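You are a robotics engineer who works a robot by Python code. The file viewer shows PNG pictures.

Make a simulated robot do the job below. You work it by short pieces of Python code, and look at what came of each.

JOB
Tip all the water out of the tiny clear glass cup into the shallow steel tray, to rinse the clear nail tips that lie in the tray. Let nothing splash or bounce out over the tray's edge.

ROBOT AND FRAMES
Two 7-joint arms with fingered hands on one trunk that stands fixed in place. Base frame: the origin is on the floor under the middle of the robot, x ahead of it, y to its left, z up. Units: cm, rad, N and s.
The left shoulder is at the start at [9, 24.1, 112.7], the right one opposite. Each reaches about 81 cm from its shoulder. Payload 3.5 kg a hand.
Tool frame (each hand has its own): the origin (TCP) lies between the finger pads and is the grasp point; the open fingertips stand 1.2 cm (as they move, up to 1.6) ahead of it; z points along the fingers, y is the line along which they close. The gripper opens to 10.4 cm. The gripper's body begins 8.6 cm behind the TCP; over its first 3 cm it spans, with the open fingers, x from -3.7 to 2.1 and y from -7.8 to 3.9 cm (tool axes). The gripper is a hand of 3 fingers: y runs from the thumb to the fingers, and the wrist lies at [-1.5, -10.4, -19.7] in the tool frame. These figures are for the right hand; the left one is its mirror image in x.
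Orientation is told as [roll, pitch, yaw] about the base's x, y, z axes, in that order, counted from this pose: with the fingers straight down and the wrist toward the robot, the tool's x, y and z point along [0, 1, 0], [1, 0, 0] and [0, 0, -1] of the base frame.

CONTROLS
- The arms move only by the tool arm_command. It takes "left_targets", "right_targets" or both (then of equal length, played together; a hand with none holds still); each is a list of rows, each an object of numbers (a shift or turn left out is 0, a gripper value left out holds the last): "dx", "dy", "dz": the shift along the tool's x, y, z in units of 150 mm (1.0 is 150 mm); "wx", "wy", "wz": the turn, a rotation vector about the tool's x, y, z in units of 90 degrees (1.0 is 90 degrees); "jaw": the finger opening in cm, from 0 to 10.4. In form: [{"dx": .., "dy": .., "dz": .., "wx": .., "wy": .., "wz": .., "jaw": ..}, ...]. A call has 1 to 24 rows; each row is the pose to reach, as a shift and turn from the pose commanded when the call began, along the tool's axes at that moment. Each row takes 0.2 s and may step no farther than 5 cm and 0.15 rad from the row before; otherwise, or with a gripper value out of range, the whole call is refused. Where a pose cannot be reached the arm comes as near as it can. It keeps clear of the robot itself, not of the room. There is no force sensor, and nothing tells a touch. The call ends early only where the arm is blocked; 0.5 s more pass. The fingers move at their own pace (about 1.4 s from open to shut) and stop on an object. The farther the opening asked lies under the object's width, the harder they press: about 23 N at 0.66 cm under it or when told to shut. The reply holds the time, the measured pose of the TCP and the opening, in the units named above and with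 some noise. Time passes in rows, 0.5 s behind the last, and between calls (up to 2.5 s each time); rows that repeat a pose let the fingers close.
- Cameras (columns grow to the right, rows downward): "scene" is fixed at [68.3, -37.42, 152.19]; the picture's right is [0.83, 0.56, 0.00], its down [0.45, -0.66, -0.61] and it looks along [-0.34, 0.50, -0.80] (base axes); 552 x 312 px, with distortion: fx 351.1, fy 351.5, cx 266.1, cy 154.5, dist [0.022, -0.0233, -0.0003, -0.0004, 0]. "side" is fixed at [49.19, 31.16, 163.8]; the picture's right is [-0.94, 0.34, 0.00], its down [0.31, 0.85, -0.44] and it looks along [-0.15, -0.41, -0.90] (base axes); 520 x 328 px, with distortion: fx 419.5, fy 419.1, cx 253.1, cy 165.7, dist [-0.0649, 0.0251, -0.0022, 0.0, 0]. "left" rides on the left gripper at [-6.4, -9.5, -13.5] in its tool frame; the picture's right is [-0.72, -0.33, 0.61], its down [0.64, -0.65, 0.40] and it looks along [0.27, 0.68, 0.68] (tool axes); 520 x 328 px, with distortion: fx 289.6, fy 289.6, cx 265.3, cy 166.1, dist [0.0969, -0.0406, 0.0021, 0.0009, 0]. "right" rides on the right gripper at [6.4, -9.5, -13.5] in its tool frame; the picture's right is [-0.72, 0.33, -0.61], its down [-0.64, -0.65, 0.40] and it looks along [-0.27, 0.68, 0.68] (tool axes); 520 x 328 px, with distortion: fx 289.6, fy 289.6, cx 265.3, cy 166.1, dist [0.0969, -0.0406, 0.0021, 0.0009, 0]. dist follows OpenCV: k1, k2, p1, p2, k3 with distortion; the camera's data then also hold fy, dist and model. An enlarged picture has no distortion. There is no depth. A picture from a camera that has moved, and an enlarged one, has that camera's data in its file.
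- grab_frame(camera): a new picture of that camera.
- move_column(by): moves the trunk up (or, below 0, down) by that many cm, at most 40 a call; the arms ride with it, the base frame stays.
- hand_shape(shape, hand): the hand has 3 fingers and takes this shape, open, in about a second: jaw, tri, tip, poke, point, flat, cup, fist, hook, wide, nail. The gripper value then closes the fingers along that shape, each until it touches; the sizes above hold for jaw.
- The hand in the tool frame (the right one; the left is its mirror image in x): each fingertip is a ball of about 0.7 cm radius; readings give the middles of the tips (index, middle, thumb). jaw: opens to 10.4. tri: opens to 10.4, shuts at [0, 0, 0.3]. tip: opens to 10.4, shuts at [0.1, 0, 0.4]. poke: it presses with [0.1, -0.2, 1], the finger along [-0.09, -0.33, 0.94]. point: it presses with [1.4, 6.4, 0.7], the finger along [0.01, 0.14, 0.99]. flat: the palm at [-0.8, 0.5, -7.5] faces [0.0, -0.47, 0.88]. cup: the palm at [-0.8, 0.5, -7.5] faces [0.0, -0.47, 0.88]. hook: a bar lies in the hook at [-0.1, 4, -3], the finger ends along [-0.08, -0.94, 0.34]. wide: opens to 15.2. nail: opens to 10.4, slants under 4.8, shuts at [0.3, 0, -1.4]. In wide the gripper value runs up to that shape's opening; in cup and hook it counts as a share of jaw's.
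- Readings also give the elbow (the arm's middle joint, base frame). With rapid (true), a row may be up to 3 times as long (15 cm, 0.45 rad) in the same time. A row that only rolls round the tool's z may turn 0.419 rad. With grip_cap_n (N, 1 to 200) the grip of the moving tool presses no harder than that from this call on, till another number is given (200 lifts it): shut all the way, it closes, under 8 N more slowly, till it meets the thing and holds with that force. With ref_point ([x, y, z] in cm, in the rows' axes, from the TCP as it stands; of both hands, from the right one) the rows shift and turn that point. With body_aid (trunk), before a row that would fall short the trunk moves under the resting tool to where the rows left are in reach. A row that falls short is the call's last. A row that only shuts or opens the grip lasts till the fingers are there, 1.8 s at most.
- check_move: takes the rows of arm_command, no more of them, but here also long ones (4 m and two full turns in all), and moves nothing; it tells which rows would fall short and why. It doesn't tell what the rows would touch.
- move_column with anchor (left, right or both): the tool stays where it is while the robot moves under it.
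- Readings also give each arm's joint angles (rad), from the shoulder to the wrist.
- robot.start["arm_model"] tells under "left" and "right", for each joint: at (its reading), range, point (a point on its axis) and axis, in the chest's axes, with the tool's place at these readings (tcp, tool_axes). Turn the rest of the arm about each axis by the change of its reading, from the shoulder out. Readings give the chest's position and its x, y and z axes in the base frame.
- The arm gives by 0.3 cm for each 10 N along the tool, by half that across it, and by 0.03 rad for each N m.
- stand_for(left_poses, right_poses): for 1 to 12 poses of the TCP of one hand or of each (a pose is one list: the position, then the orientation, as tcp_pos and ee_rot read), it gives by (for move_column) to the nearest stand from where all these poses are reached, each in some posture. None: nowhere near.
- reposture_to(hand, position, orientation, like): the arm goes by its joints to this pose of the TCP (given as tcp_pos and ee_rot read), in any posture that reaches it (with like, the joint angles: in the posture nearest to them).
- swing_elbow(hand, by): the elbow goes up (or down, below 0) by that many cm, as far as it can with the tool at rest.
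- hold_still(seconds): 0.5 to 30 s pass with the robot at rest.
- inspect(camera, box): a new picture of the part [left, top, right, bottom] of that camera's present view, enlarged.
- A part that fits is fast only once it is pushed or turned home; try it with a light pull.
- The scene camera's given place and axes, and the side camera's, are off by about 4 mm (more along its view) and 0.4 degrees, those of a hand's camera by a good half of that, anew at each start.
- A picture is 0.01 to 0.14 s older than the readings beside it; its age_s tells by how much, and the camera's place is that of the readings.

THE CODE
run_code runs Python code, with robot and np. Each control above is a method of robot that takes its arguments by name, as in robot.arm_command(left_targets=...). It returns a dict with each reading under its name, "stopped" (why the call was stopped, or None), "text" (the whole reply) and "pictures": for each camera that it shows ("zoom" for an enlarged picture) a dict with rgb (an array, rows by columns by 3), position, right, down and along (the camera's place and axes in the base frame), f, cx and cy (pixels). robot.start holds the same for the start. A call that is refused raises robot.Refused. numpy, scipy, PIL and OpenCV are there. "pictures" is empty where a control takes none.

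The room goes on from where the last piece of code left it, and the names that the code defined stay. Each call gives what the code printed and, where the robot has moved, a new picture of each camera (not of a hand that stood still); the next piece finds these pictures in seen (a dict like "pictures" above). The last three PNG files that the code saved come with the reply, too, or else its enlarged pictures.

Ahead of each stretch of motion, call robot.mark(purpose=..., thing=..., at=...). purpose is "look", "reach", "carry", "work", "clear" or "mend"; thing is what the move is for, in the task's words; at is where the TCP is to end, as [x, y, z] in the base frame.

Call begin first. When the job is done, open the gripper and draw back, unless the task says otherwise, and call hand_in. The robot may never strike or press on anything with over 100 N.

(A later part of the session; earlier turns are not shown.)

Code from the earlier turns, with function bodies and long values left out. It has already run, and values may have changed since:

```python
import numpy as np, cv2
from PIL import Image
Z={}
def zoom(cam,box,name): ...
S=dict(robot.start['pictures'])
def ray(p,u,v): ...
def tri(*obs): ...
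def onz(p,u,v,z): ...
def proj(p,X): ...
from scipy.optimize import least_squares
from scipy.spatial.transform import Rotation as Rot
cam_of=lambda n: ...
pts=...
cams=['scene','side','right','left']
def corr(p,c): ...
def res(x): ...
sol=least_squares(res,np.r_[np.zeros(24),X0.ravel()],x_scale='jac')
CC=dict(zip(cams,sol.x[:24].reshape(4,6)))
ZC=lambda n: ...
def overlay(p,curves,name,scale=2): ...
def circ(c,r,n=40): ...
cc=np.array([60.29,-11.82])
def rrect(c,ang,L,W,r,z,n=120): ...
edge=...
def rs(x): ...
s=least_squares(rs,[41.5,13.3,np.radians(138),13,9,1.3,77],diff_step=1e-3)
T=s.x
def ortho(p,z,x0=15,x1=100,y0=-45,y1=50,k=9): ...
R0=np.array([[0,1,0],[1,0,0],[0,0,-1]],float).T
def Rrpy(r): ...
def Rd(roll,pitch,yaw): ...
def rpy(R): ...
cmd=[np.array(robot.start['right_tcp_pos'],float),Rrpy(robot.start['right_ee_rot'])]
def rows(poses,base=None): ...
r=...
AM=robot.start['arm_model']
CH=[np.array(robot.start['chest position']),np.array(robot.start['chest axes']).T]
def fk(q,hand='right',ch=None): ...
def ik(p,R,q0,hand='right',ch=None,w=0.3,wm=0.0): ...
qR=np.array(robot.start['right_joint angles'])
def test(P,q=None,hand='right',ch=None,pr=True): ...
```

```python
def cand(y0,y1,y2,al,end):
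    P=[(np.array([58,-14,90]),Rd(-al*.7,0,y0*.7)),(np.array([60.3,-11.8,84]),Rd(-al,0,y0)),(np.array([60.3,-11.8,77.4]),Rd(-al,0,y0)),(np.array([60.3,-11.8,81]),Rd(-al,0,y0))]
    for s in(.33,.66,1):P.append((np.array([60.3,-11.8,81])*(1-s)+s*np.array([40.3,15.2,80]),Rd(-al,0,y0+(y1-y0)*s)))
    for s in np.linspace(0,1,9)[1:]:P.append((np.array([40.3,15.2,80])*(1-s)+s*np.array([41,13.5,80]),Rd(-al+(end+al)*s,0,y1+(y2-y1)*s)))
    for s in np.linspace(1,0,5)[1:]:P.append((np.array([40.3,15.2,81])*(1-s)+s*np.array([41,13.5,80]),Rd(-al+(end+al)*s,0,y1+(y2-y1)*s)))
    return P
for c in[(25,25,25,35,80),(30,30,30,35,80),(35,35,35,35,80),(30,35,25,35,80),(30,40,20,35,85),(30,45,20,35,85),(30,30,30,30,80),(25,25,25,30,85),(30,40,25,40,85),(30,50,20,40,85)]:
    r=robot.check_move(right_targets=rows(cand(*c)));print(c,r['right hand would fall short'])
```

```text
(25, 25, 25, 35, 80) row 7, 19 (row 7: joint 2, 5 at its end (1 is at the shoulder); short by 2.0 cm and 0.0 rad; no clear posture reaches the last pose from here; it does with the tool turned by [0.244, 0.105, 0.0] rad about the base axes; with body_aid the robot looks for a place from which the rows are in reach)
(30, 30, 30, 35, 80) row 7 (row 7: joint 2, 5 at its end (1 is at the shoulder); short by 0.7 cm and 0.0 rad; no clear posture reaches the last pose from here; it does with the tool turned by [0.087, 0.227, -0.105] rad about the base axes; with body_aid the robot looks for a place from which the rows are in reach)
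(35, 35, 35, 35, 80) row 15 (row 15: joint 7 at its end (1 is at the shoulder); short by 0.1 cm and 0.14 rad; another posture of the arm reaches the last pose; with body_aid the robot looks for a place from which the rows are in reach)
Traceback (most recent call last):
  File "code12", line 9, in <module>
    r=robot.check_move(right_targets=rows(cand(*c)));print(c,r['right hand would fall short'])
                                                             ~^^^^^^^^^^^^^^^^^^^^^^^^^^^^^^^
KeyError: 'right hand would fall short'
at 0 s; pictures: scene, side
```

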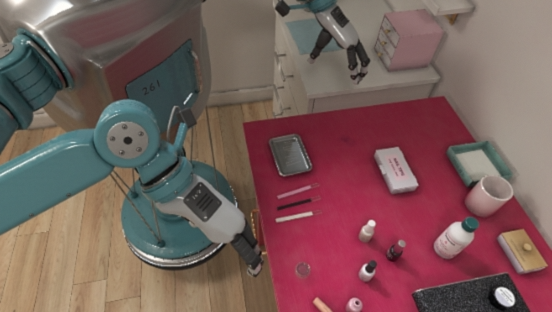

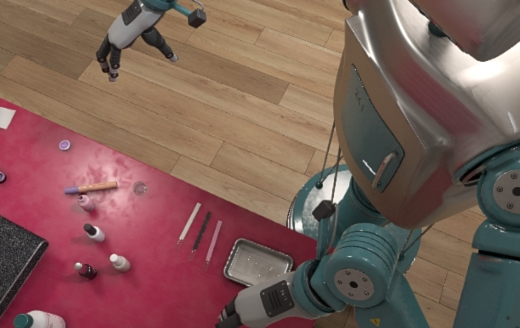

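```python
def chk(P,base=None):
    r=robot.check_move(right_targets=rows(P,base));return r['text'].split('\n')[0][:230]
for c in[(30,35,25,35,80),(30,40,20,35,85),(30,45,20,35,85),(30,30,30,30,80),(25,25,25,30,85),(30,40,25,40,85),(30,50,20,40,85),(30,45,15,35,90),(30,45,25,30,90),(30,50,20,30,85),(30,55,20,35,85)]:
    print(c,chk(cand(*c)))
```

```text
(30, 35, 25, 35, 80) every row is in reach
(30, 40, 20, 35, 85) every row is in reach
(30, 45, 20, 35, 85) every row is in reach
(30, 30, 30, 30, 80) every row is in reach
(25, 25, 25, 30, 85) every row is in reach
(30, 40, 25, 40, 85) every row is in reach
(30, 50, 20, 40, 85) every row is in reach
(30, 45, 15, 35, 90) every row is in reach
(30, 45, 25, 30, 90) every row is in reach
(30, 50, 20, 30, 85) every row is in reach
(30, 55, 20, 35, 85) every row is in reach
at 0 s; pictures: scene, side
```

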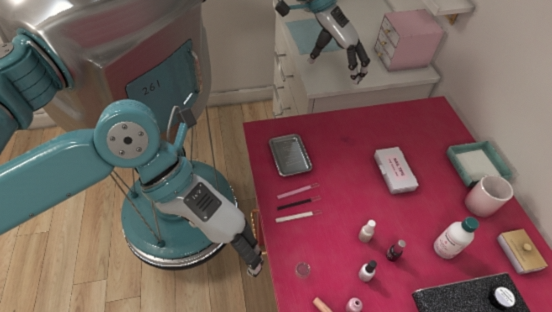

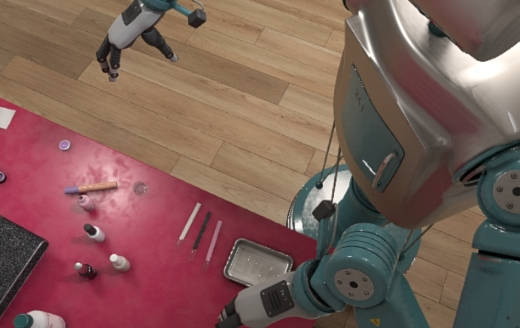

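```python
def ease(t):return t*t*(3-2*t)
def slerp(Ra,Rb,s):return Ra@Rot.from_rotvec(s*Rot.from_matrix(Ra.T@Rb).as_rotvec()).as_matrix()
def bez(C,t):
    C=[np.array(c,float) for c in C]
    while len(C)>1:C=[a*(1-t)+b*t for a,b in zip(C[:-1],C[1:])]
    return C[0]
def steps(P,base=None):
    Q=[base or cmd]+list(P)
    return max(np.linalg.norm(b[0]-a[0]) for a,b in zip(Q[:-1],Q[1:])),max(Rot.from_matrix(a[1].T@b[1]).magnitude() for a,b in zip(Q[:-1],Q[1:]))
def go(P,**kw):
    global last
    last=robot.arm_command(right_targets=rows(P),**kw)
    cmd[0],cmd[1]=np.array(P[-1][0],float),P[-1][1]
    print(last['text']);print('cmd',cmd[0],np.degrees(rpy(cmd[1])))
    return last
RG=Rd(-30,0,40)
ex=np.array([-np.sin(np.radians(40)),np.cos(np.radians(40)),0]);ey=np.array([np.cos(np.radians(40)),np.sin(np.radians(40)),0])
pre=np.array([*cc,82.0])+0.45*ex
n=12
P=[(bez([cmd[0],[57,-16,96],pre+[0,0,6],pre],ease(t)),slerp(cmd[1],RG,ease(min(1,t*1.1))),10.4+(5.4-10.4)*min(1,t*1.4)) for t in np.linspace(0,1,n+1)[1:]]
print(steps(P),chk(P))
robot.mark(purpose='reach',thing='tiny clear glass cup',at=[round(float(v),1) for v in pre])
go(P)
```

```text
(np.float64(3.3795899346541547), 0.11903198097734949) every row is in reach
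clock: 2.8
left_tcp_pos: [45.21, 24.15, 99.55]
left_ee_rot: [0.0, 0.0, 0.002]
left_grip_width: 10.36
left_shape: jaw
left_fingertips: [[-0.59, 5.82, 0.31], [1.09, 5.9, 0.36], [-0.01, -5.89, 0.29]]
left_joint angles: [1.152, 0.923, -0.564, 2.391, 1.016, -1.895, 1.012]
left_elbow: [26.22, 47.06, 103.36]
right_tcp_pos: [59.93, -11.44, 81.85]
right_ee_rot: [-0.525, -0.003, 0.702]
right_grip_width: 5.4
right_shape: jaw
right_fingertips: [[0.58, 3.37, 0.38], [-1.12, 3.45, 0.41], [-0.02, -3.53, 0.36]]
right_joint angles: [1.62, 0.511, -1.813, 1.754, -2.613, 1.087, -2.4]
right_elbow: [36.34, -36.44, 107.77]
right joints allow a turn about the tool's z of: [2.618, -0.524]
trunk travel left (down, up): [-22.5, 52.9]
chest position: [7.06, 0.13, 113.09]
chest axes: [[0.9807, 0.0, -0.1953], [0.0, 1.0, 0.0], [0.1953, 0.0, 0.9807]]
cmd [ 60.   -11.48  82.  ] [-30.   0.  40.]
at 3 s; pictures: scene, right, side
```

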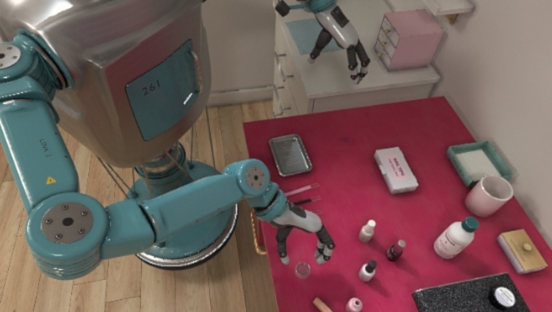

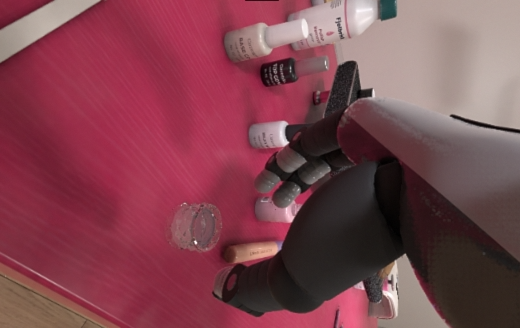

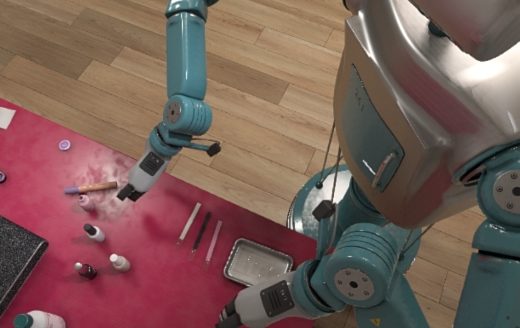

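```python
p=zoom('right',[155,190,245,265],'r_cup2')
overlay(p,[(circ([*cc,78.15],1.6),(0,255,0)),(circ([*cc,75.7],1.4),(0,255,255))],'o1')
def tips(r):
    R=Rrpy(r['right_ee_rot']);return np.array(r['right_tcp_pos'])+np.array(r['right_fingertips'])@R.T
def ball(p,c,r):
    d=c-p['position'];d/=np.linalg.norm(d);a=np.cross(d,[0,0,1]);a/=np.linalg.norm(a);b=np.cross(d,a)
    t=np.linspace(0,2*np.pi,20,endpoint=False)[:,None];return c+r*(np.cos(t)*a+np.sin(t)*b)
print(tips(last))
p=zoom('right',[160,130,340,320],'r_f2')
overlay(p,[(ball(p,c,.7),(0,255,0)) for c in tips(last)],'o2')
zoom('scene',[265,220,345,290],'sc_f2');p=ZC('sc_f2')
overlay(p,[(ball(p,c,.7),(0,255,0)) for c in tips(last)],'o3');
```

```text
r_cup2 (327, 520, 3) {'position': array([44.7 , -8.1 , 90.27]), 'right': array([ 0.45, -0.03,  0.89]), 'down': array([-0.01, -1.  , -0.03]), 'along': array([ 0.89,  0.01, -0.45]), 'f': 1278.5, 'cx': 544.6, 'cy': -103.7, 'age_s': 0.036}
[[ 62.3   -9.02  81.24]
 [ 63.32 -10.11  82.07]
 [ 57.36 -13.87  81.54]]
r_f2 (327, 520, 3) {'position': array([44.7 , -8.1 , 90.27]), 'right': array([ 0.45, -0.03,  0.89]), 'down': array([-0.01, -1.  , -0.03]), 'along': array([ 0.89,  0.01, -0.45]), 'f': 509.9, 'cx': 286.3, 'cy': 63.4, 'age_s': 0.036}
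sc_f2 (315, 552, 3) {'position': array([ 68.3 , -37.42, 152.19]), 'right': array([0.83, 0.56, 0.  ]), 'down': array([ 0.45, -0.66, -0.61]), 'along': array([-0.34,  0.5 , -0.8 ]), 'f': 1583.4, 'cx': 100.8, 'cy': -294.6, 'age_s': 0.05}
at 3 s; pictures: o2.png, sc_f2.png, o3.png
```

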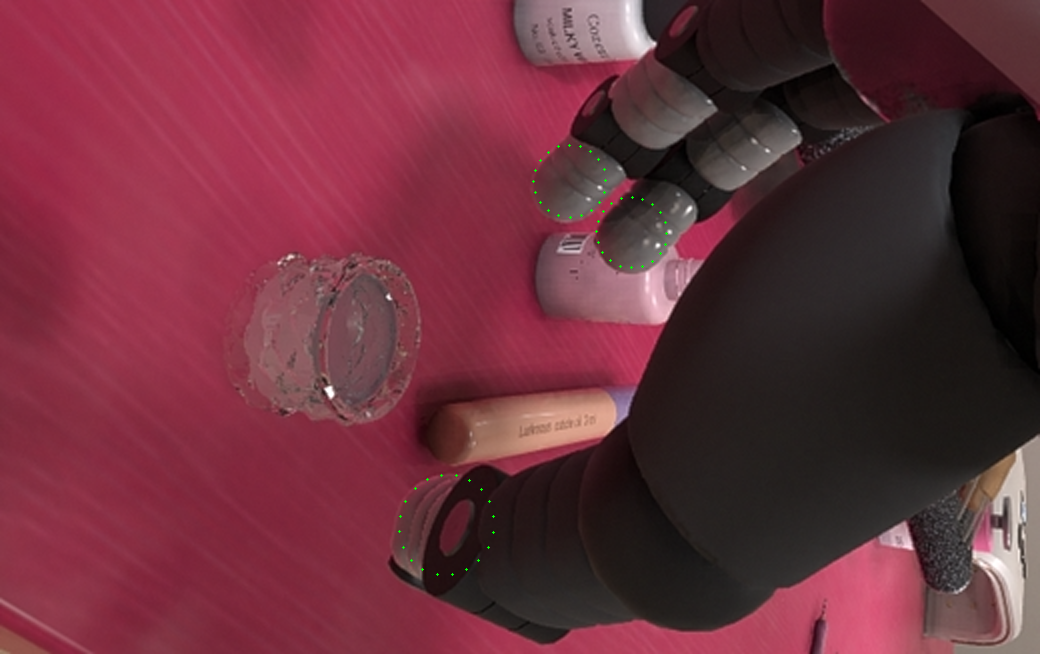

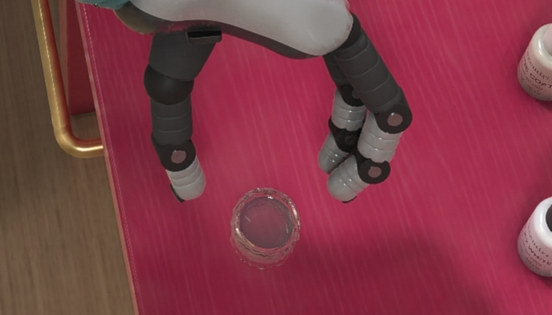

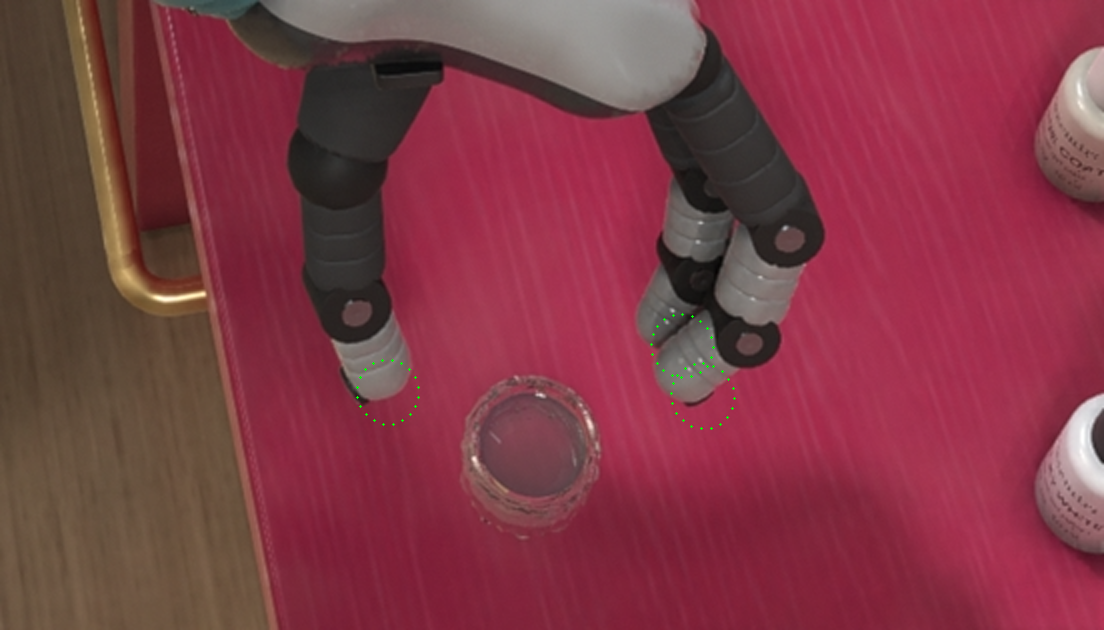

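View /workdir/runs/start0/o1.png

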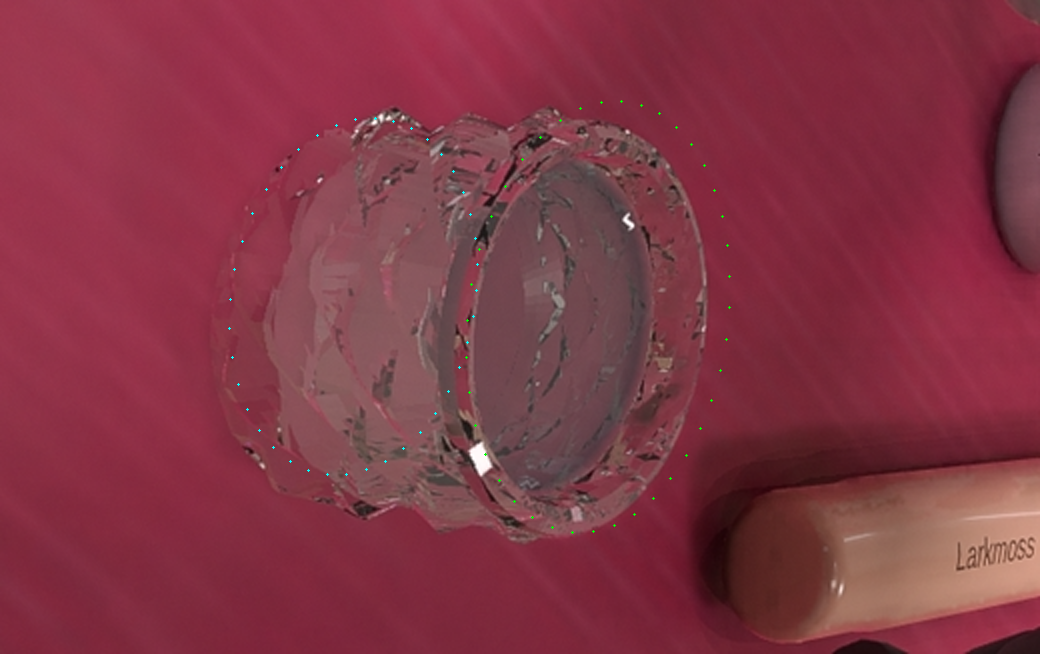

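```python
zoom('side',[100,160,170,215],'si_f2');p=ZC('si_f2')
overlay(p,[(ball(p,c,.7),(0,255,0)) for c in tips(last)],'o4');
p=zoom('right',[200,0,400,130],'r_b3')
X=sol.x[24:].reshape(-1,3)
overlay(p,[(X,(0,255,0))]+[(circ(x,.7),(0,255,0)) for x in X[6:9]],'o5');
```

```text
si_f2 (327, 520, 3) {'position': array([ 49.19,  31.16, 163.8 ]), 'right': array([-0.94,  0.34,  0.  ]), 'down': array([ 0.31,  0.85, -0.44]), 'along': array([-0.15, -0.41, -0.9 ]), 'f': 2465.1, 'cx': 958.9, 'cy': 33.5, 'age_s': 0.076}
r_b3 (327, 520, 3) {'position': array([44.7 , -8.1 , 90.27]), 'right': array([ 0.45, -0.03,  0.89]), 'down': array([-0.01, -1.  , -0.03]), 'along': array([ 0.89,  0.01, -0.45]), 'f': 748.5, 'cx': 173.2, 'cy': 419.0, 'age_s': 0.036}
at 3 s; pictures: o4.png, r_b3.png, o5.png
```

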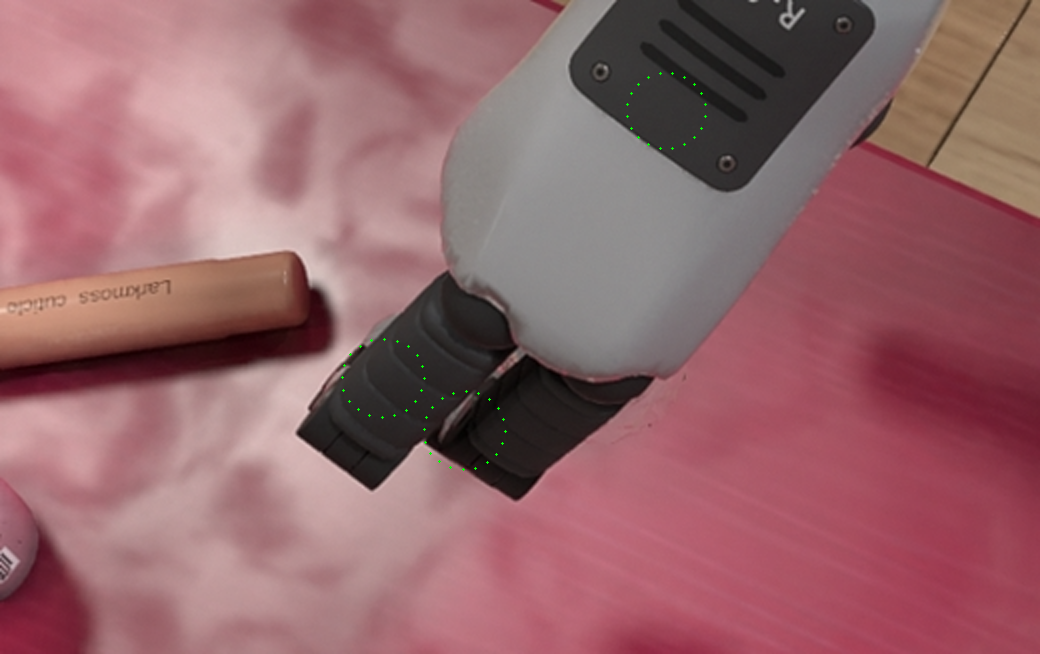

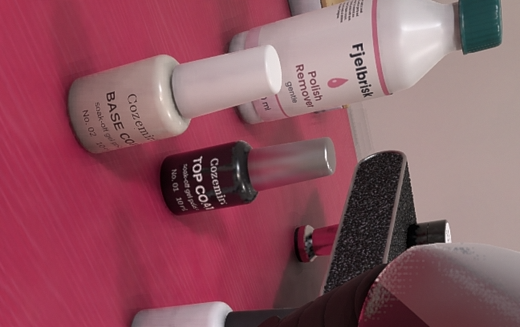

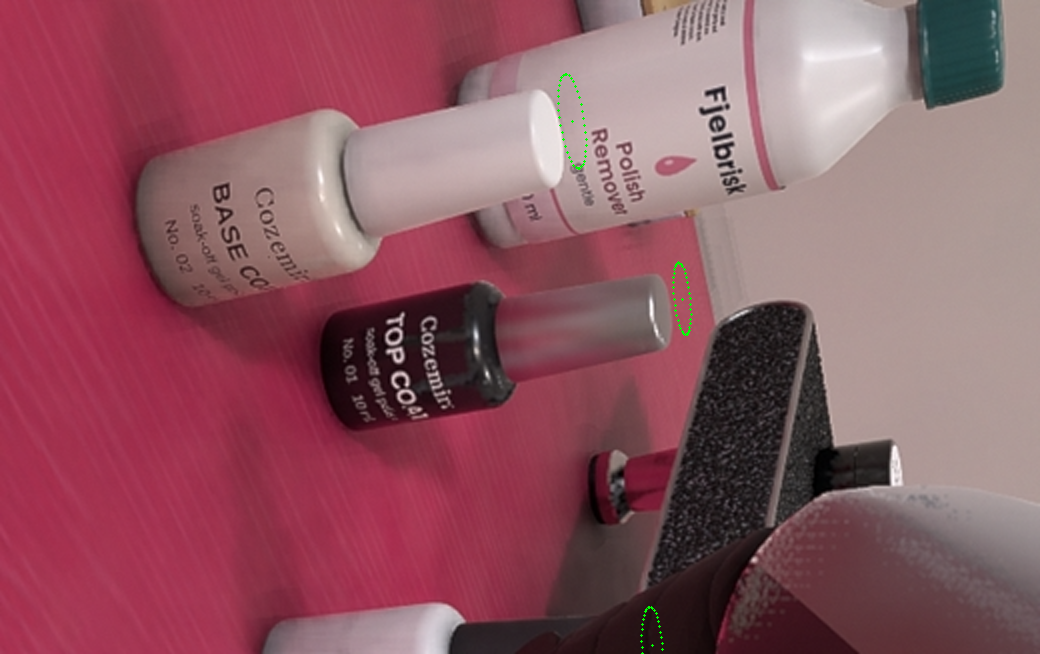

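```python
h=lambda u,v:((u+.5)/2-.5,(v+.5)/2-.5)
hand2=(np.array(last['right_tcp_pos']),Rrpy(last['right_ee_rot']));hand1=(np.array(robot.start['right_tcp_pos']),Rrpy(robot.start['right_ee_rot']))
ft=np.array(last['right_fingertips'])
pts2={k:list(v) for k,v in pts.items()}
pts2['cup'].append(('r_cup2',*h(576,326)))
pts2['base'].append(('r_b3',*h(546,138)));pts2['top'].append(('r_b3',*h(659,311)))
view2={'r_cup2','r_b3','r_f2'}
fobs=[('sc_f2',0,*h(668,314)),('sc_f2',1,*h(687,370)),('sc_f2',2,*h(379,367)),('r_f2',0,*h(570,184)),('r_f2',1,*h(632,236)),('r_f2',2,*h(443,524))]
def rcam(p,hand,mount,dl):
    q=corr(p,np.r_[hand[1]@mount[:3],hand[1]@mount[3:]])
    R=Rot.from_rotvec(dl[3:]).as_matrix();q['position']=hand[0]+dl[:3]+R@(q['position']-hand[0])
    for k in('right','down','along'):q[k]=R@q[k]
    return q
def getcam(n,C):
    c=cam_of(n)
    if c=='right':return rcam(Z[n],hand2,C[2],C[5]) if n in view2 else rcam(Z[n],hand1,C[2],C[4])
    return corr(Z[n],C[cams.index(c)])
def res2(x,sk):
    C=x[:36].reshape(6,6);X=x[36:].reshape(-1,3);r=[]
    for i,o in enumerate(pts2.values()):
        for n,u,v in o:r+=list((proj(getcam(n,C),X[i])[0]-[u,v])/(2.5 if n=='r_cup2' else 1.3))
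    for n,i,u,v in fobs:
        F=hand2[0]+C[5,:3]+Rot.from_rotvec(C[5,3:]).as_matrix()@hand2[1]@ft[i]
        r+=list((proj(getcam(n,C),F)[0]-[u,v])/2)
    for i,s in enumerate([1,1,.55,.7]):r+=list(C[i,:3]/(0.3*s))+list(C[i,3:]/(np.radians(.3)*s))
    for i in(4,5):r+=list(C[i,:3]/sk)+list(C[i,3:]/(np.radians(1.2)*sk))
    r+=list((X[:6,2]-X[:6,2].mean())/0.05)
    return np.array(r)
for sk in(0.08,0.3):
    s2=least_squares(res2,np.r_[np.zeros(36),sol.x[24:]],x_scale='jac',args=(sk,))
    C2=s2.x[:36].reshape(6,6);X2=s2.x[36:].reshape(-1,3)
    print('sk',sk,'cost',s2.cost);print(np.c_[C2[:,:3],np.degrees(C2[:,3:])])
    print('cup',X2[10],'in hand reading frame',X2[10]-C2[5,:3],'sticks z',X2[:6,2].mean(),X2[:6,2].mean()-C2[5,2])
p=getcam('r_cup2',C2);c=X2[10]
overlay(p,[(circ(c,1.5),(0,255,0)),(circ(c-[0,0,2.4],1.42),(0,255,255)),(circ(c-[0,0,.55],1.25),(255,255,0))],'o1');
```

```text
sk 0.08 cost 13.793476521714501
[[ 0.29 -0.27  0.07 -0.17 -0.34  0.23]
 [-0.02  0.02  0.05 -0.12  0.03 -0.01]
 [-0.02  0.08  0.09 -0.15  0.01  0.14]
 [ 0.    0.13 -0.29  0.19  0.14  0.  ]
 [ 0.07 -0.04  0.04 -0.01 -0.06 -0.03]
 [-0.09  0.04 -0.01  0.02 -0.   -0.02]]
cup [ 60.64 -11.93  77.53] in hand reading frame [ 60.74 -11.97  77.54] sticks z 75.27418439847197 75.2807918830988
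sk 0.3 cost 10.309744540587559
[[ 0.22 -0.24  0.1  -0.13 -0.31  0.22]
 [-0.03 -0.02  0.04 -0.13  0.05 -0.03]
 [-0.03  0.08  0.05 -0.01  0.02  0.04]
 [-0.03  0.12 -0.23  0.15  0.11 -0.01]
 [ 0.07 -0.06  0.16  0.04 -0.11 -0.09]
 [-0.2   0.08  0.16  0.17 -0.07 -0.21]]
cup [ 60.56 -11.91  77.68] in hand reading frame [ 60.76 -11.99  77.52] sticks z 75.47567933430385 75.31365763166039
at 3 s; pictures: o1.png
```

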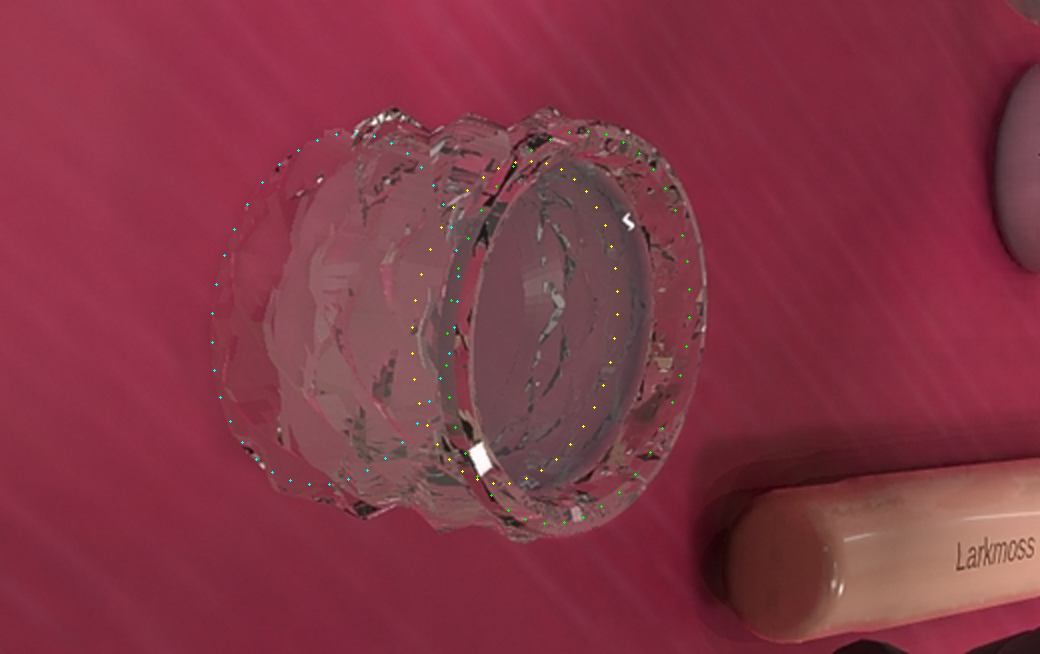

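```python
TZ=75.05;cc=np.array([60.72,-11.97])
off=np.array([-0.04,0.05,-0.12])
G=np.array([*cc,76.75])+0.38*ex-off
n=7
P=[(bez([cmd[0],G+[0,0,3],G],ease(t)),RG,5.4-0.6*t) for t in np.linspace(0,1,n+1)[1:]]
print(steps(P))
robot.mark(purpose='reach',thing='tiny clear glass cup',at=[round(float(v),1) for v in G])
go(P);print(tips(last))
zoom('right',[200,160,330,290],'r_g');zoom('scene',[270,240,340,295],'sc_g');
```

```text
(np.float64(1.098622212563252), 1.652900243838282e-16)
clock: 4.5
left_tcp_pos: [45.21, 24.15, 99.56]
left_ee_rot: [0.0, 0.0, 0.002]
left_grip_width: 10.36
left_shape: jaw
left_fingertips: [[-0.59, 5.82, 0.31], [1.09, 5.9, 0.36], [-0.01, -5.89, 0.29]]
left_joint angles: [1.152, 0.923, -0.564, 2.391, 1.016, -1.895, 1.012]
left_elbow: [26.22, 47.06, 103.36]
right_tcp_pos: [60.52, -11.73, 76.8]
right_ee_rot: [-0.523, -0.004, 0.702]
right_grip_width: 4.81
right_shape: jaw
right_fingertips: [[0.64, 3.09, 0.4], [-1.09, 3.04, 0.4], [0.04, -3.13, 0.29]]
right_joint angles: [1.522, 0.478, -1.845, 1.642, -2.717, 1.005, -2.36]
right_elbow: [36.05, -35.55, 104.78]
right joints allow a turn about the tool's z of: [2.269, -0.524]
trunk travel left (down, up): [-22.5, 52.9]
chest position: [7.06, 0.13, 113.09]
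chest axes: [[0.9807, 0.0, -0.1953], [0.0, 1.0, 0.0], [0.1953, 0.0, 0.9807]]
cmd [ 60.52 -11.73  76.87] [-30.   0.  40.]
[[ 62.65  -9.46  76.15]
 [ 63.58 -10.64  77.01]
 [ 58.2  -13.83  76.52]]
r_g (327, 520, 3) {'position': array([45.19, -8.44, 85.24]), 'right': array([ 0.45, -0.03,  0.89]), 'down': array([-0.01, -1.  , -0.03]), 'along': array([ 0.89,  0.01, -0.45]), 'f': 742.0, 'cx': 260.7, 'cy': 15.6, 'age_s': 0.039}
sc_g (315, 552, 3) {'position': array([ 68.3 , -37.42, 152.19]), 'right': array([0.83, 0.56, 0.  ]), 'down': array([ 0.45, -0.66, -0.61]), 'along': array([-0.34,  0.5 , -0.8 ]), 'f': 2019.1, 'cx': 52.5, 'cy': -490.6, 'age_s': 0.087}
at 5 s; pictures: scene, right, side, r_g.png, sc_g.png
```

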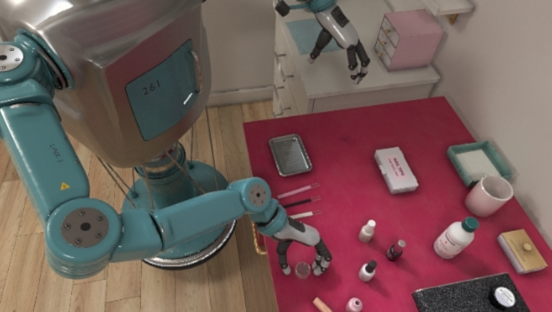

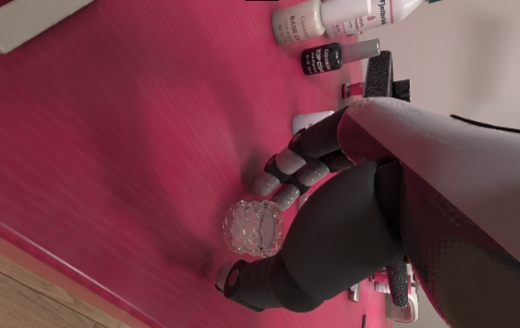

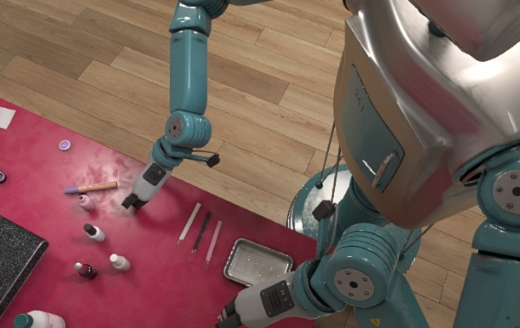

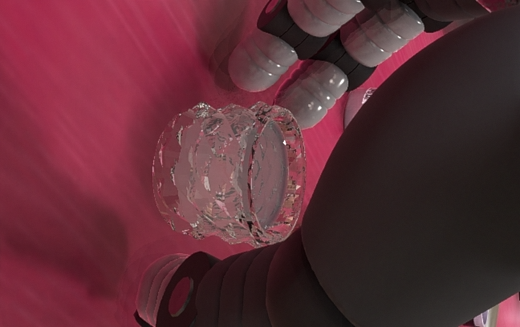

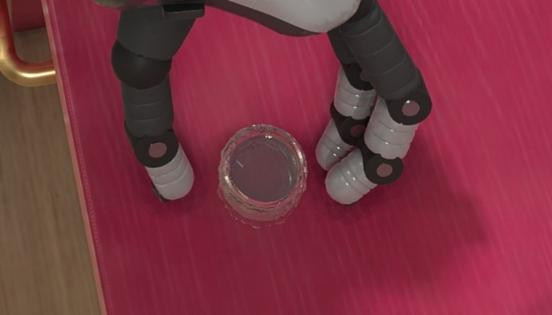

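```python
G=cmd[0]+0.12*ey
robot.mark(purpose='reach',thing='tiny clear glass cup',at=[round(float(v),1) for v in G])
go([(G,RG,4.2),(G,RG,0)],grip_cap_n=6);print(tips(last))
zoom('right',[200,160,330,290],'r_g2');zoom('scene',[270,240,340,295],'sc_g2');
```

```text
clock: 6.1
left_tcp_pos: [45.21, 24.15, 99.55]
left_ee_rot: [0.0, 0.0, 0.002]
left_grip_width: 10.36
left_shape: jaw
left_fingertips: [[-0.59, 5.82, 0.31], [1.09, 5.9, 0.36], [-0.01, -5.89, 0.29]]
left_joint angles: [1.152, 0.923, -0.564, 2.391, 1.016, -1.895, 1.012]
left_elbow: [26.22, 47.06, 103.36]
right_tcp_pos: [60.62, -11.66, 76.73]
right_ee_rot: [-0.523, -0.004, 0.702]
right_grip_width: 2.65
right_shape: jaw
right_fingertips: [[0.62, 1.93, 0.42], [-1.16, 2.03, 0.38], [0.06, -2.28, 0.27]]
right_joint angles: [1.522, 0.476, -1.845, 1.639, -2.716, 1.004, -2.361]
right_elbow: [36.14, -35.52, 105.04]
right joints allow a turn about the tool's z of: [2.269, -0.524]
trunk travel left (down, up): [-22.5, 52.9]
chest position: [7.06, 0.13, 113.09]
chest axes: [[0.9807, 0.0, -0.1953], [0.0, 1.0, 0.0], [0.1953, 0.0, 0.9807]]
cmd [ 60.61 -11.65  76.87] [-30.   0.  40.]
[[ 61.88 -10.16  76.06]
 [ 62.94 -11.26  76.99]
 [ 58.93 -13.19  76.46]]
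r_g2 (327, 520, 3) {'position': array([45.37, -8.22, 85.05]), 'right': array([ 0.45, -0.03,  0.89]), 'down': array([-0.01, -1.  , -0.03]), 'along': array([ 0.89,  0.  , -0.45]), 'f': 742.0, 'cx': 260.7, 'cy': 15.6, 'age_s': 0.023}
sc_g2 (315, 552, 3) {'position': array([ 68.3 , -37.42, 152.19]), 'right': array([0.83, 0.56, 0.  ]), 'down': array([ 0.45, -0.66, -0.61]), 'along': array([-0.34,  0.5 , -0.8 ]), 'f': 2019.1, 'cx': 52.5, 'cy': -490.6, 'age_s': 0.096}
at 7 s; pictures: scene, right, side, r_g2.png, sc_g2.png
```

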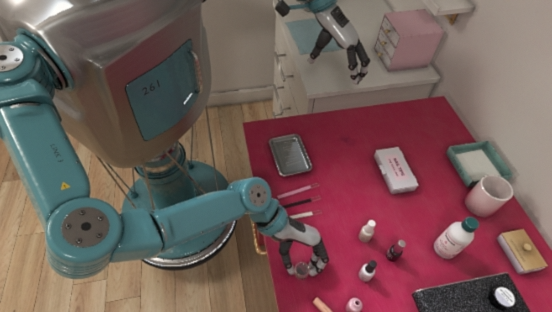

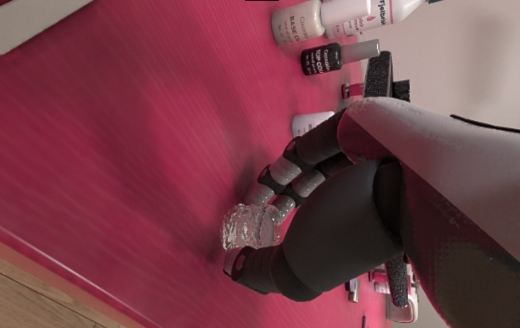

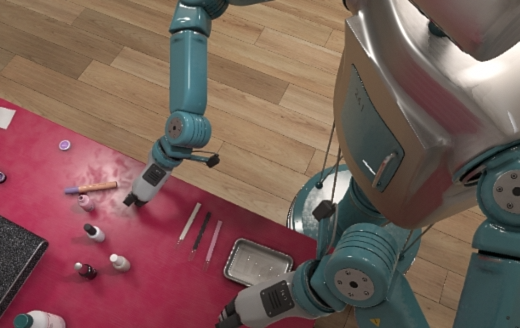

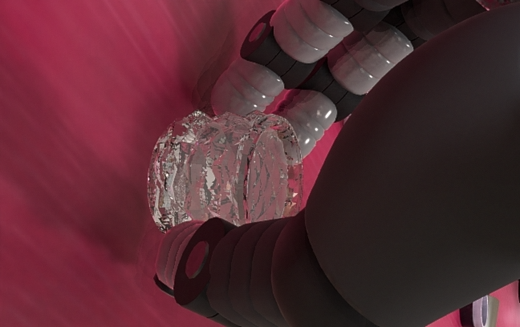

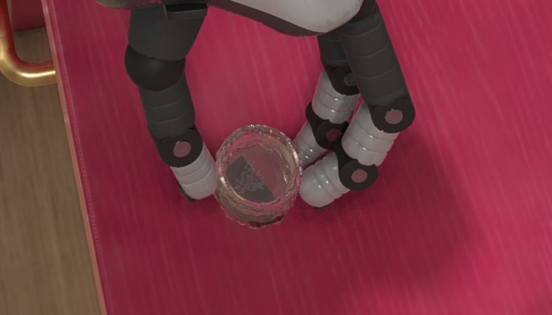

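```python
p=zoom('scene',[285,255,321,285],'sc_g3')
q=zoom('right',[215,195,290,260],'r_g3')
def big(p,name,box,k=4):
    a=p['rgb'][box[1]:box[3],box[0]:box[2]];return cv2.resize(np.ascontiguousarray(a),None,fx=k,fy=k,interpolation=cv2.INTER_CUBIC)
Image.fromarray(np.hstack([big(Z['sc_g'],'',(190,105,330,245)),big(Z['sc_g2'],'',(190,105,330,245))])).save('c1.png')
Image.fromarray(big(q,'',(60,0,460,327),2)).save('c2.png')
Image.fromarray(big(p,'',(150,40,400,300),3)).save('c3.png')
```

```text
sc_g3 (315, 552, 3) {'position': array([ 68.3 , -37.42, 152.19]), 'right': array([0.83, 0.56, 0.  ]), 'down': array([ 0.45, -0.66, -0.61]), 'along': array([-0.34,  0.5 , -0.8 ]), 'f': 3709.3, 'cx': -113.7, 'cy': -1059.3, 'age_s': 0.062}
r_g3 (327, 520, 3) {'position': array([45.37, -8.23, 85.06]), 'right': array([ 0.45, -0.03,  0.89]), 'down': array([-0.01, -1.  , -0.03]), 'along': array([ 0.89,  0.  , -0.45]), 'f': 1480.2, 'cx': 325.0, 'cy': -147.0, 'age_s': 0.048}
at 7 s; pictures: c1.png, c2.png, c3.png
```

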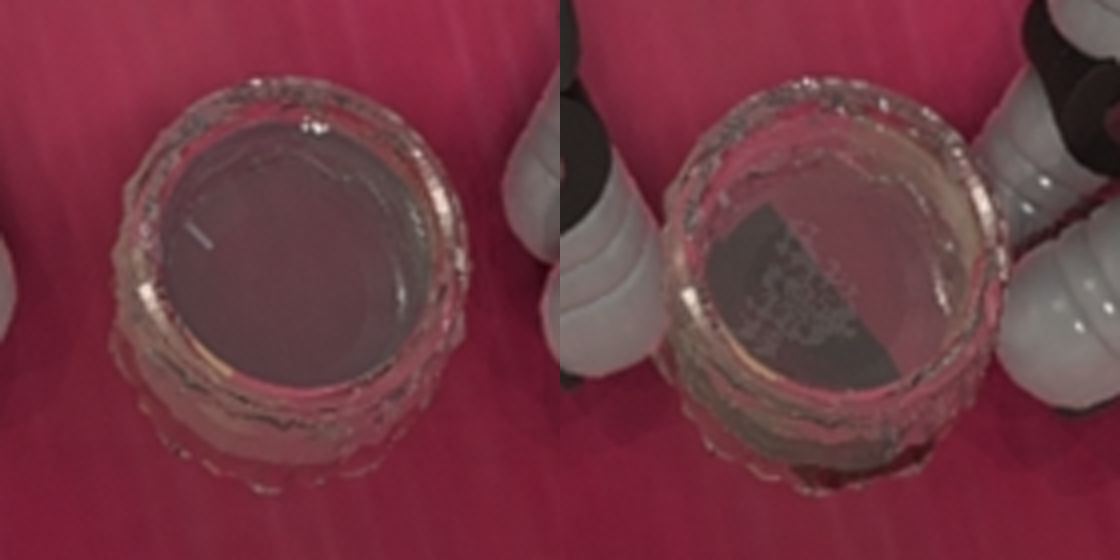

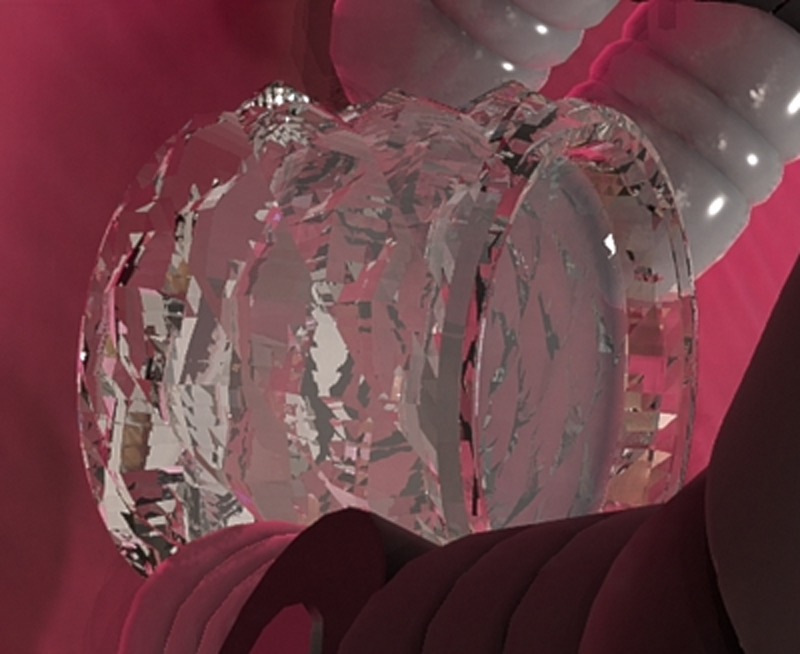

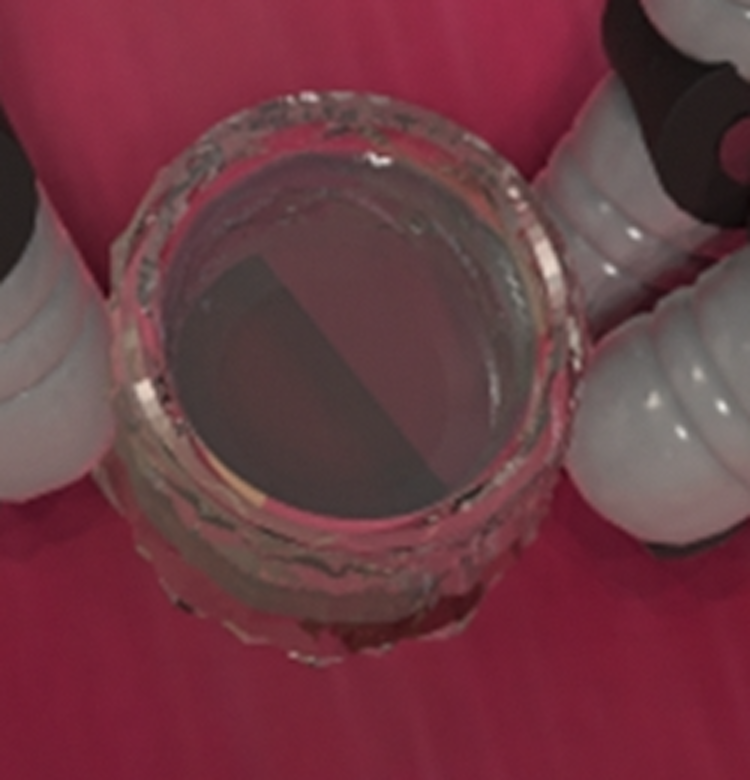

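```python
s2=least_squares(res2,s2.x,x_scale='jac',args=(0.1,));C2=s2.x[:36].reshape(6,6)
CC['scene'],CC['side'],CC['left']=C2[0],C2[1],C2[3]
s=least_squares(rs,T+[0.2,0.2,0,0,0,0,-.6],diff_step=1e-3);T=s.x;print('tray',T.round(2),np.degrees(T[2]),s.fun.max())
n=6
P=[(G+np.array([0,0,3.5])*ease(t),RG) for t in np.linspace(0,1,n+1)[1:]]
robot.mark(purpose='carry',thing='tiny clear glass cup',at=[round(float(v),1) for v in P[-1][0]])
go(P)
q=zoom('right',[215,195,290,260],'r_l');zoom('scene',[285,245,321,280],'sc_l');
```

```text
tray [41.5  13.41  2.42 12.93  8.98  1.19 76.29] 138.89195174888178 1.7987166782154798
clock: 8.2
left_tcp_pos: [45.21, 24.15, 99.55]
left_ee_rot: [0.0, 0.0, 0.002]
left_grip_width: 10.36
left_shape: jaw
left_fingertips: [[-0.59, 5.82, 0.31], [1.09, 5.9, 0.36], [-0.01, -5.89, 0.29]]
left_joint angles: [1.152, 0.923, -0.564, 2.391, 1.016, -1.895, 1.012]
left_elbow: [26.22, 47.06, 103.36]
right_tcp_pos: [60.5, -11.64, 80.2]
right_ee_rot: [-0.523, -0.004, 0.702]
right_grip_width: 2.65
right_shape: jaw
right_fingertips: [[0.62, 1.93, 0.42], [-1.09, 2.0, 0.31], [0.06, -2.28, 0.27]]
right_joint angles: [1.59, 0.501, -1.824, 1.705, -2.642, 1.049, -2.396]
right_elbow: [36.33, -36.33, 106.93]
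right joints allow a turn about the tool's z of: [2.443, -0.524]
trunk travel left (down, up): [-22.5, 52.9]
chest position: [7.06, 0.13, 113.09]
chest axes: [[0.9807, 0.0, -0.1953], [0.0, 1.0, 0.0], [0.1953, 0.0, 0.9807]]
cmd [ 60.61 -11.65  80.37] [-30.   0.  40.]
r_l (327, 520, 3) {'position': array([45.31, -8.23, 88.54]), 'right': array([ 0.45, -0.03,  0.89]), 'down': array([-0.01, -1.  , -0.03]), 'along': array([ 0.89,  0.  , -0.45]), 'f': 1480.2, 'cx': 325.0, 'cy': -147.0, 'age_s': 0.025}
sc_l (315, 552, 3) {'position': array([ 68.3 , -37.42, 152.19]), 'right': array([0.83, 0.56, 0.  ]), 'down': array([ 0.45, -0.66, -0.61]), 'along': array([-0.34,  0.5 , -0.8 ]), 'f': 3174.3, 'cx': -57.5, 'cy': -816.6, 'age_s': 0.106}
at 8 s; pictures: scene, right, side, r_l.png, sc_l.png
```

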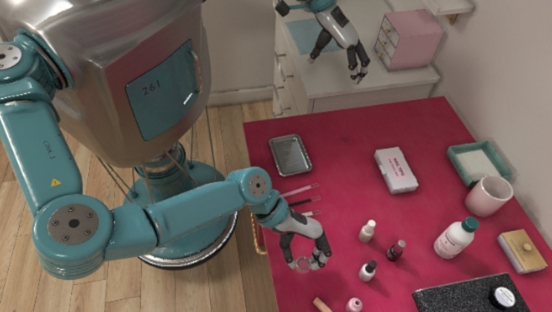

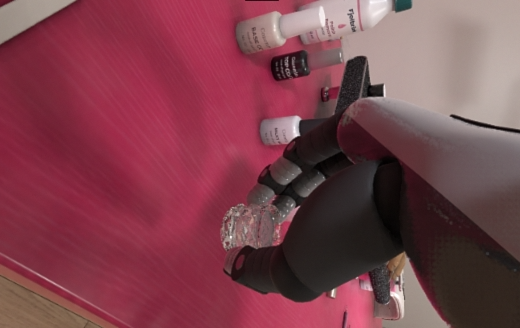

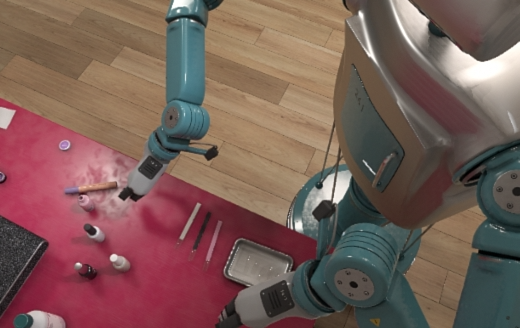

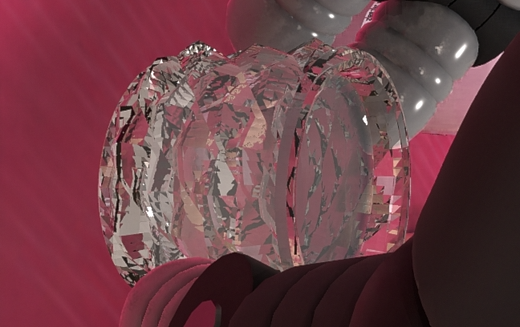

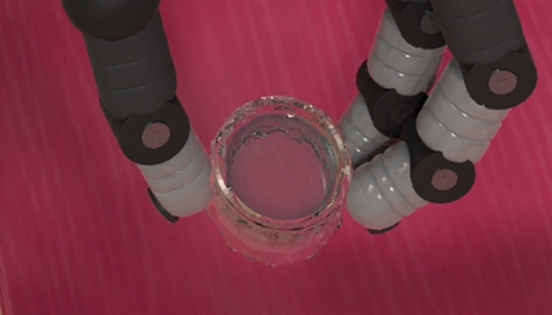

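```python
TC=np.array([T[0],T[1]]);RIM=T[6]
gm=np.array([60.60,-11.65,76.75])            # measured TCP at the grasp
cb=RG.T@(np.array([60.60,-12.07,TZ])-gm);ax=RG.T@np.array([0,0,1.]);dd=RG.T@(-ex)
lip=cb+2.55*ax+1.55*dd
yy=np.array([0,1.,0])
tt=np.linspace(0,2*np.pi,24,endpoint=False)[:,None]
cupP=np.vstack([cb+hh*ax+r*(np.cos(tt)*dd+np.sin(tt)*yy) for hh,r in[(0,1.45),(.6,1.65),(2,1.7),(2.55,1.55)]])
sph=np.array([[.62,1.93,.42,.8],[.6,3.1,-.9,1],[.6,4,-3.2,1.1],[-1.12,2,.35,.8],[-1.2,3.2,-1,1],[-1.4,4.2,-3.3,1.1],[-1.6,2.5,-8,1.3],[.06,-2.28,.27,.85],[0,-3,-1.3,1.1],[0,-3.6,-5,1.5],[-2.7,0,-9,1],[-2.7,-6,-11,1],[-1.5,-10.4,-19.7,4.5]])
def pour_pose(th,dz=0):
    yaw=40-15*ease(np.clip((th-20)/90,0,1));R=Rd(-30+th,0,yaw)
    d=np.array([np.sin(np.radians(yaw)),-np.cos(np.radians(yaw))])
    xy=TC-0.4*d-(R@lip)[:2]
    z=np.interp(th,[0,15,45,70,110],[79.2,78.5,78.7,78.7,78.9])
    return np.array([*xy,z+dz])-off,R
for th in range(0,111,10):
    p,R=pour_pose(th);p=p+off;c=p+cupP@R.T;sp=p+sph[:,:3]@R.T
    print(th,p,'lip z %.2f'%(p+R@lip)[2],'cup low %.2f'%c[:,2].min(),'hand lows',(sp[:,2]-sph[:,3])[[0,3,4,5,6,7,8,10,12]])
def mj(t):return t**3*(10-15*t+6*t*t)
E=pour_pose(0)[0];n=18
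def carry(A,B,n,ztop):
    out=[]
    for t in np.linspace(0,1,n+1)[1:]:
        s=.5*mj(t)+.5*ease(t);p=A+(B-A)*s
        p[2]=ztop+(A[2]-ztop)*(1-ease(np.clip(t/.3,0,1)))+(B[2]-ztop)*ease(np.clip((t-.65)/.35,0,1));out.append((p,RG))
    return out
PC=carry(cmd[0],E,n,80.4)
print(steps(PC),chk(PC))
print(chk(PC[3::4]+[pour_pose(t) for t in[0,15,30,45,60,75,90,100,110,115,100,80,60,40,20]]+[(cmd[0],RG)]))
```

```text
0 [40.25 15.32 79.2 ] lip z 80.05 cup low 77.50 hand lows [77.73 78.66 79.67 81.66 85.63 78.09 79.23 87.34 92.51]
10 [40.17 15.41 78.73] lip z 79.25 cup low 76.75 hand lows [77.33 77.99 79.08 81.21 85.5  77.61 78.85 87.11 93.26]
20 [40.13 15.46 78.53] lip z 78.69 cup low 76.33 hand lows [77.21 77.58 78.73 80.93 85.39 77.41 78.71 86.87 93.69]
30 [40.15 15.47 78.6 ] lip z 78.40 cup low 76.24 hand lows [77.38 77.45 78.6  80.8  85.3  77.48 78.8  86.6  93.8 ]
40 [40.24 15.45 78.67] lip z 78.11 cup low 76.23 hand lows [77.56 77.33 78.44 80.57 84.97 77.56 78.85 86.06 93.31]
50 [40.39 15.39 78.7 ] lip z 77.81 cup low 76.25 hand lows [77.72 77.19 78.23 80.22 84.37 77.62 78.82 85.23 92.2 ]
60 [40.57 15.28 78.7 ] lip z 77.50 cup low 76.32 hand lows [77.85 77.04 77.97 79.76 83.53 77.65 78.73 84.14 90.51]
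70 [40.78 15.12 78.7 ] lip z 77.23 cup low 76.45 hand lows [77.98 76.91 77.69 79.23 82.5  77.68 78.6  82.86 88.33]
80 [40.98 14.9  78.75] lip z 77.05 cup low 76.62 hand lows [78.15 76.87 77.47 78.7  81.37 77.77 78.49 81.47 85.76]
90 [41.18 14.64 78.8 ] lip z 76.93 cup low 76.78 hand lows [78.33 76.86 77.26 78.14 80.11 77.87 78.35 79.96 82.85]
100 [41.35 14.35 78.85] lip z 76.86 cup low 76.81 hand lows [78.49 76.88 77.06 77.56 78.78 77.96 78.19 78.39 79.68]
110 [41.51 14.03 78.9 ] lip z 76.85 cup low 76.85 hand lows [78.64 76.94 76.89 76.99 77.41 78.06 78.03 76.8  76.34]
(np.float64(3.14199600718688), 0.0) every row is in reach
every row is in reach
at 8 s; pictures: scene, side
```

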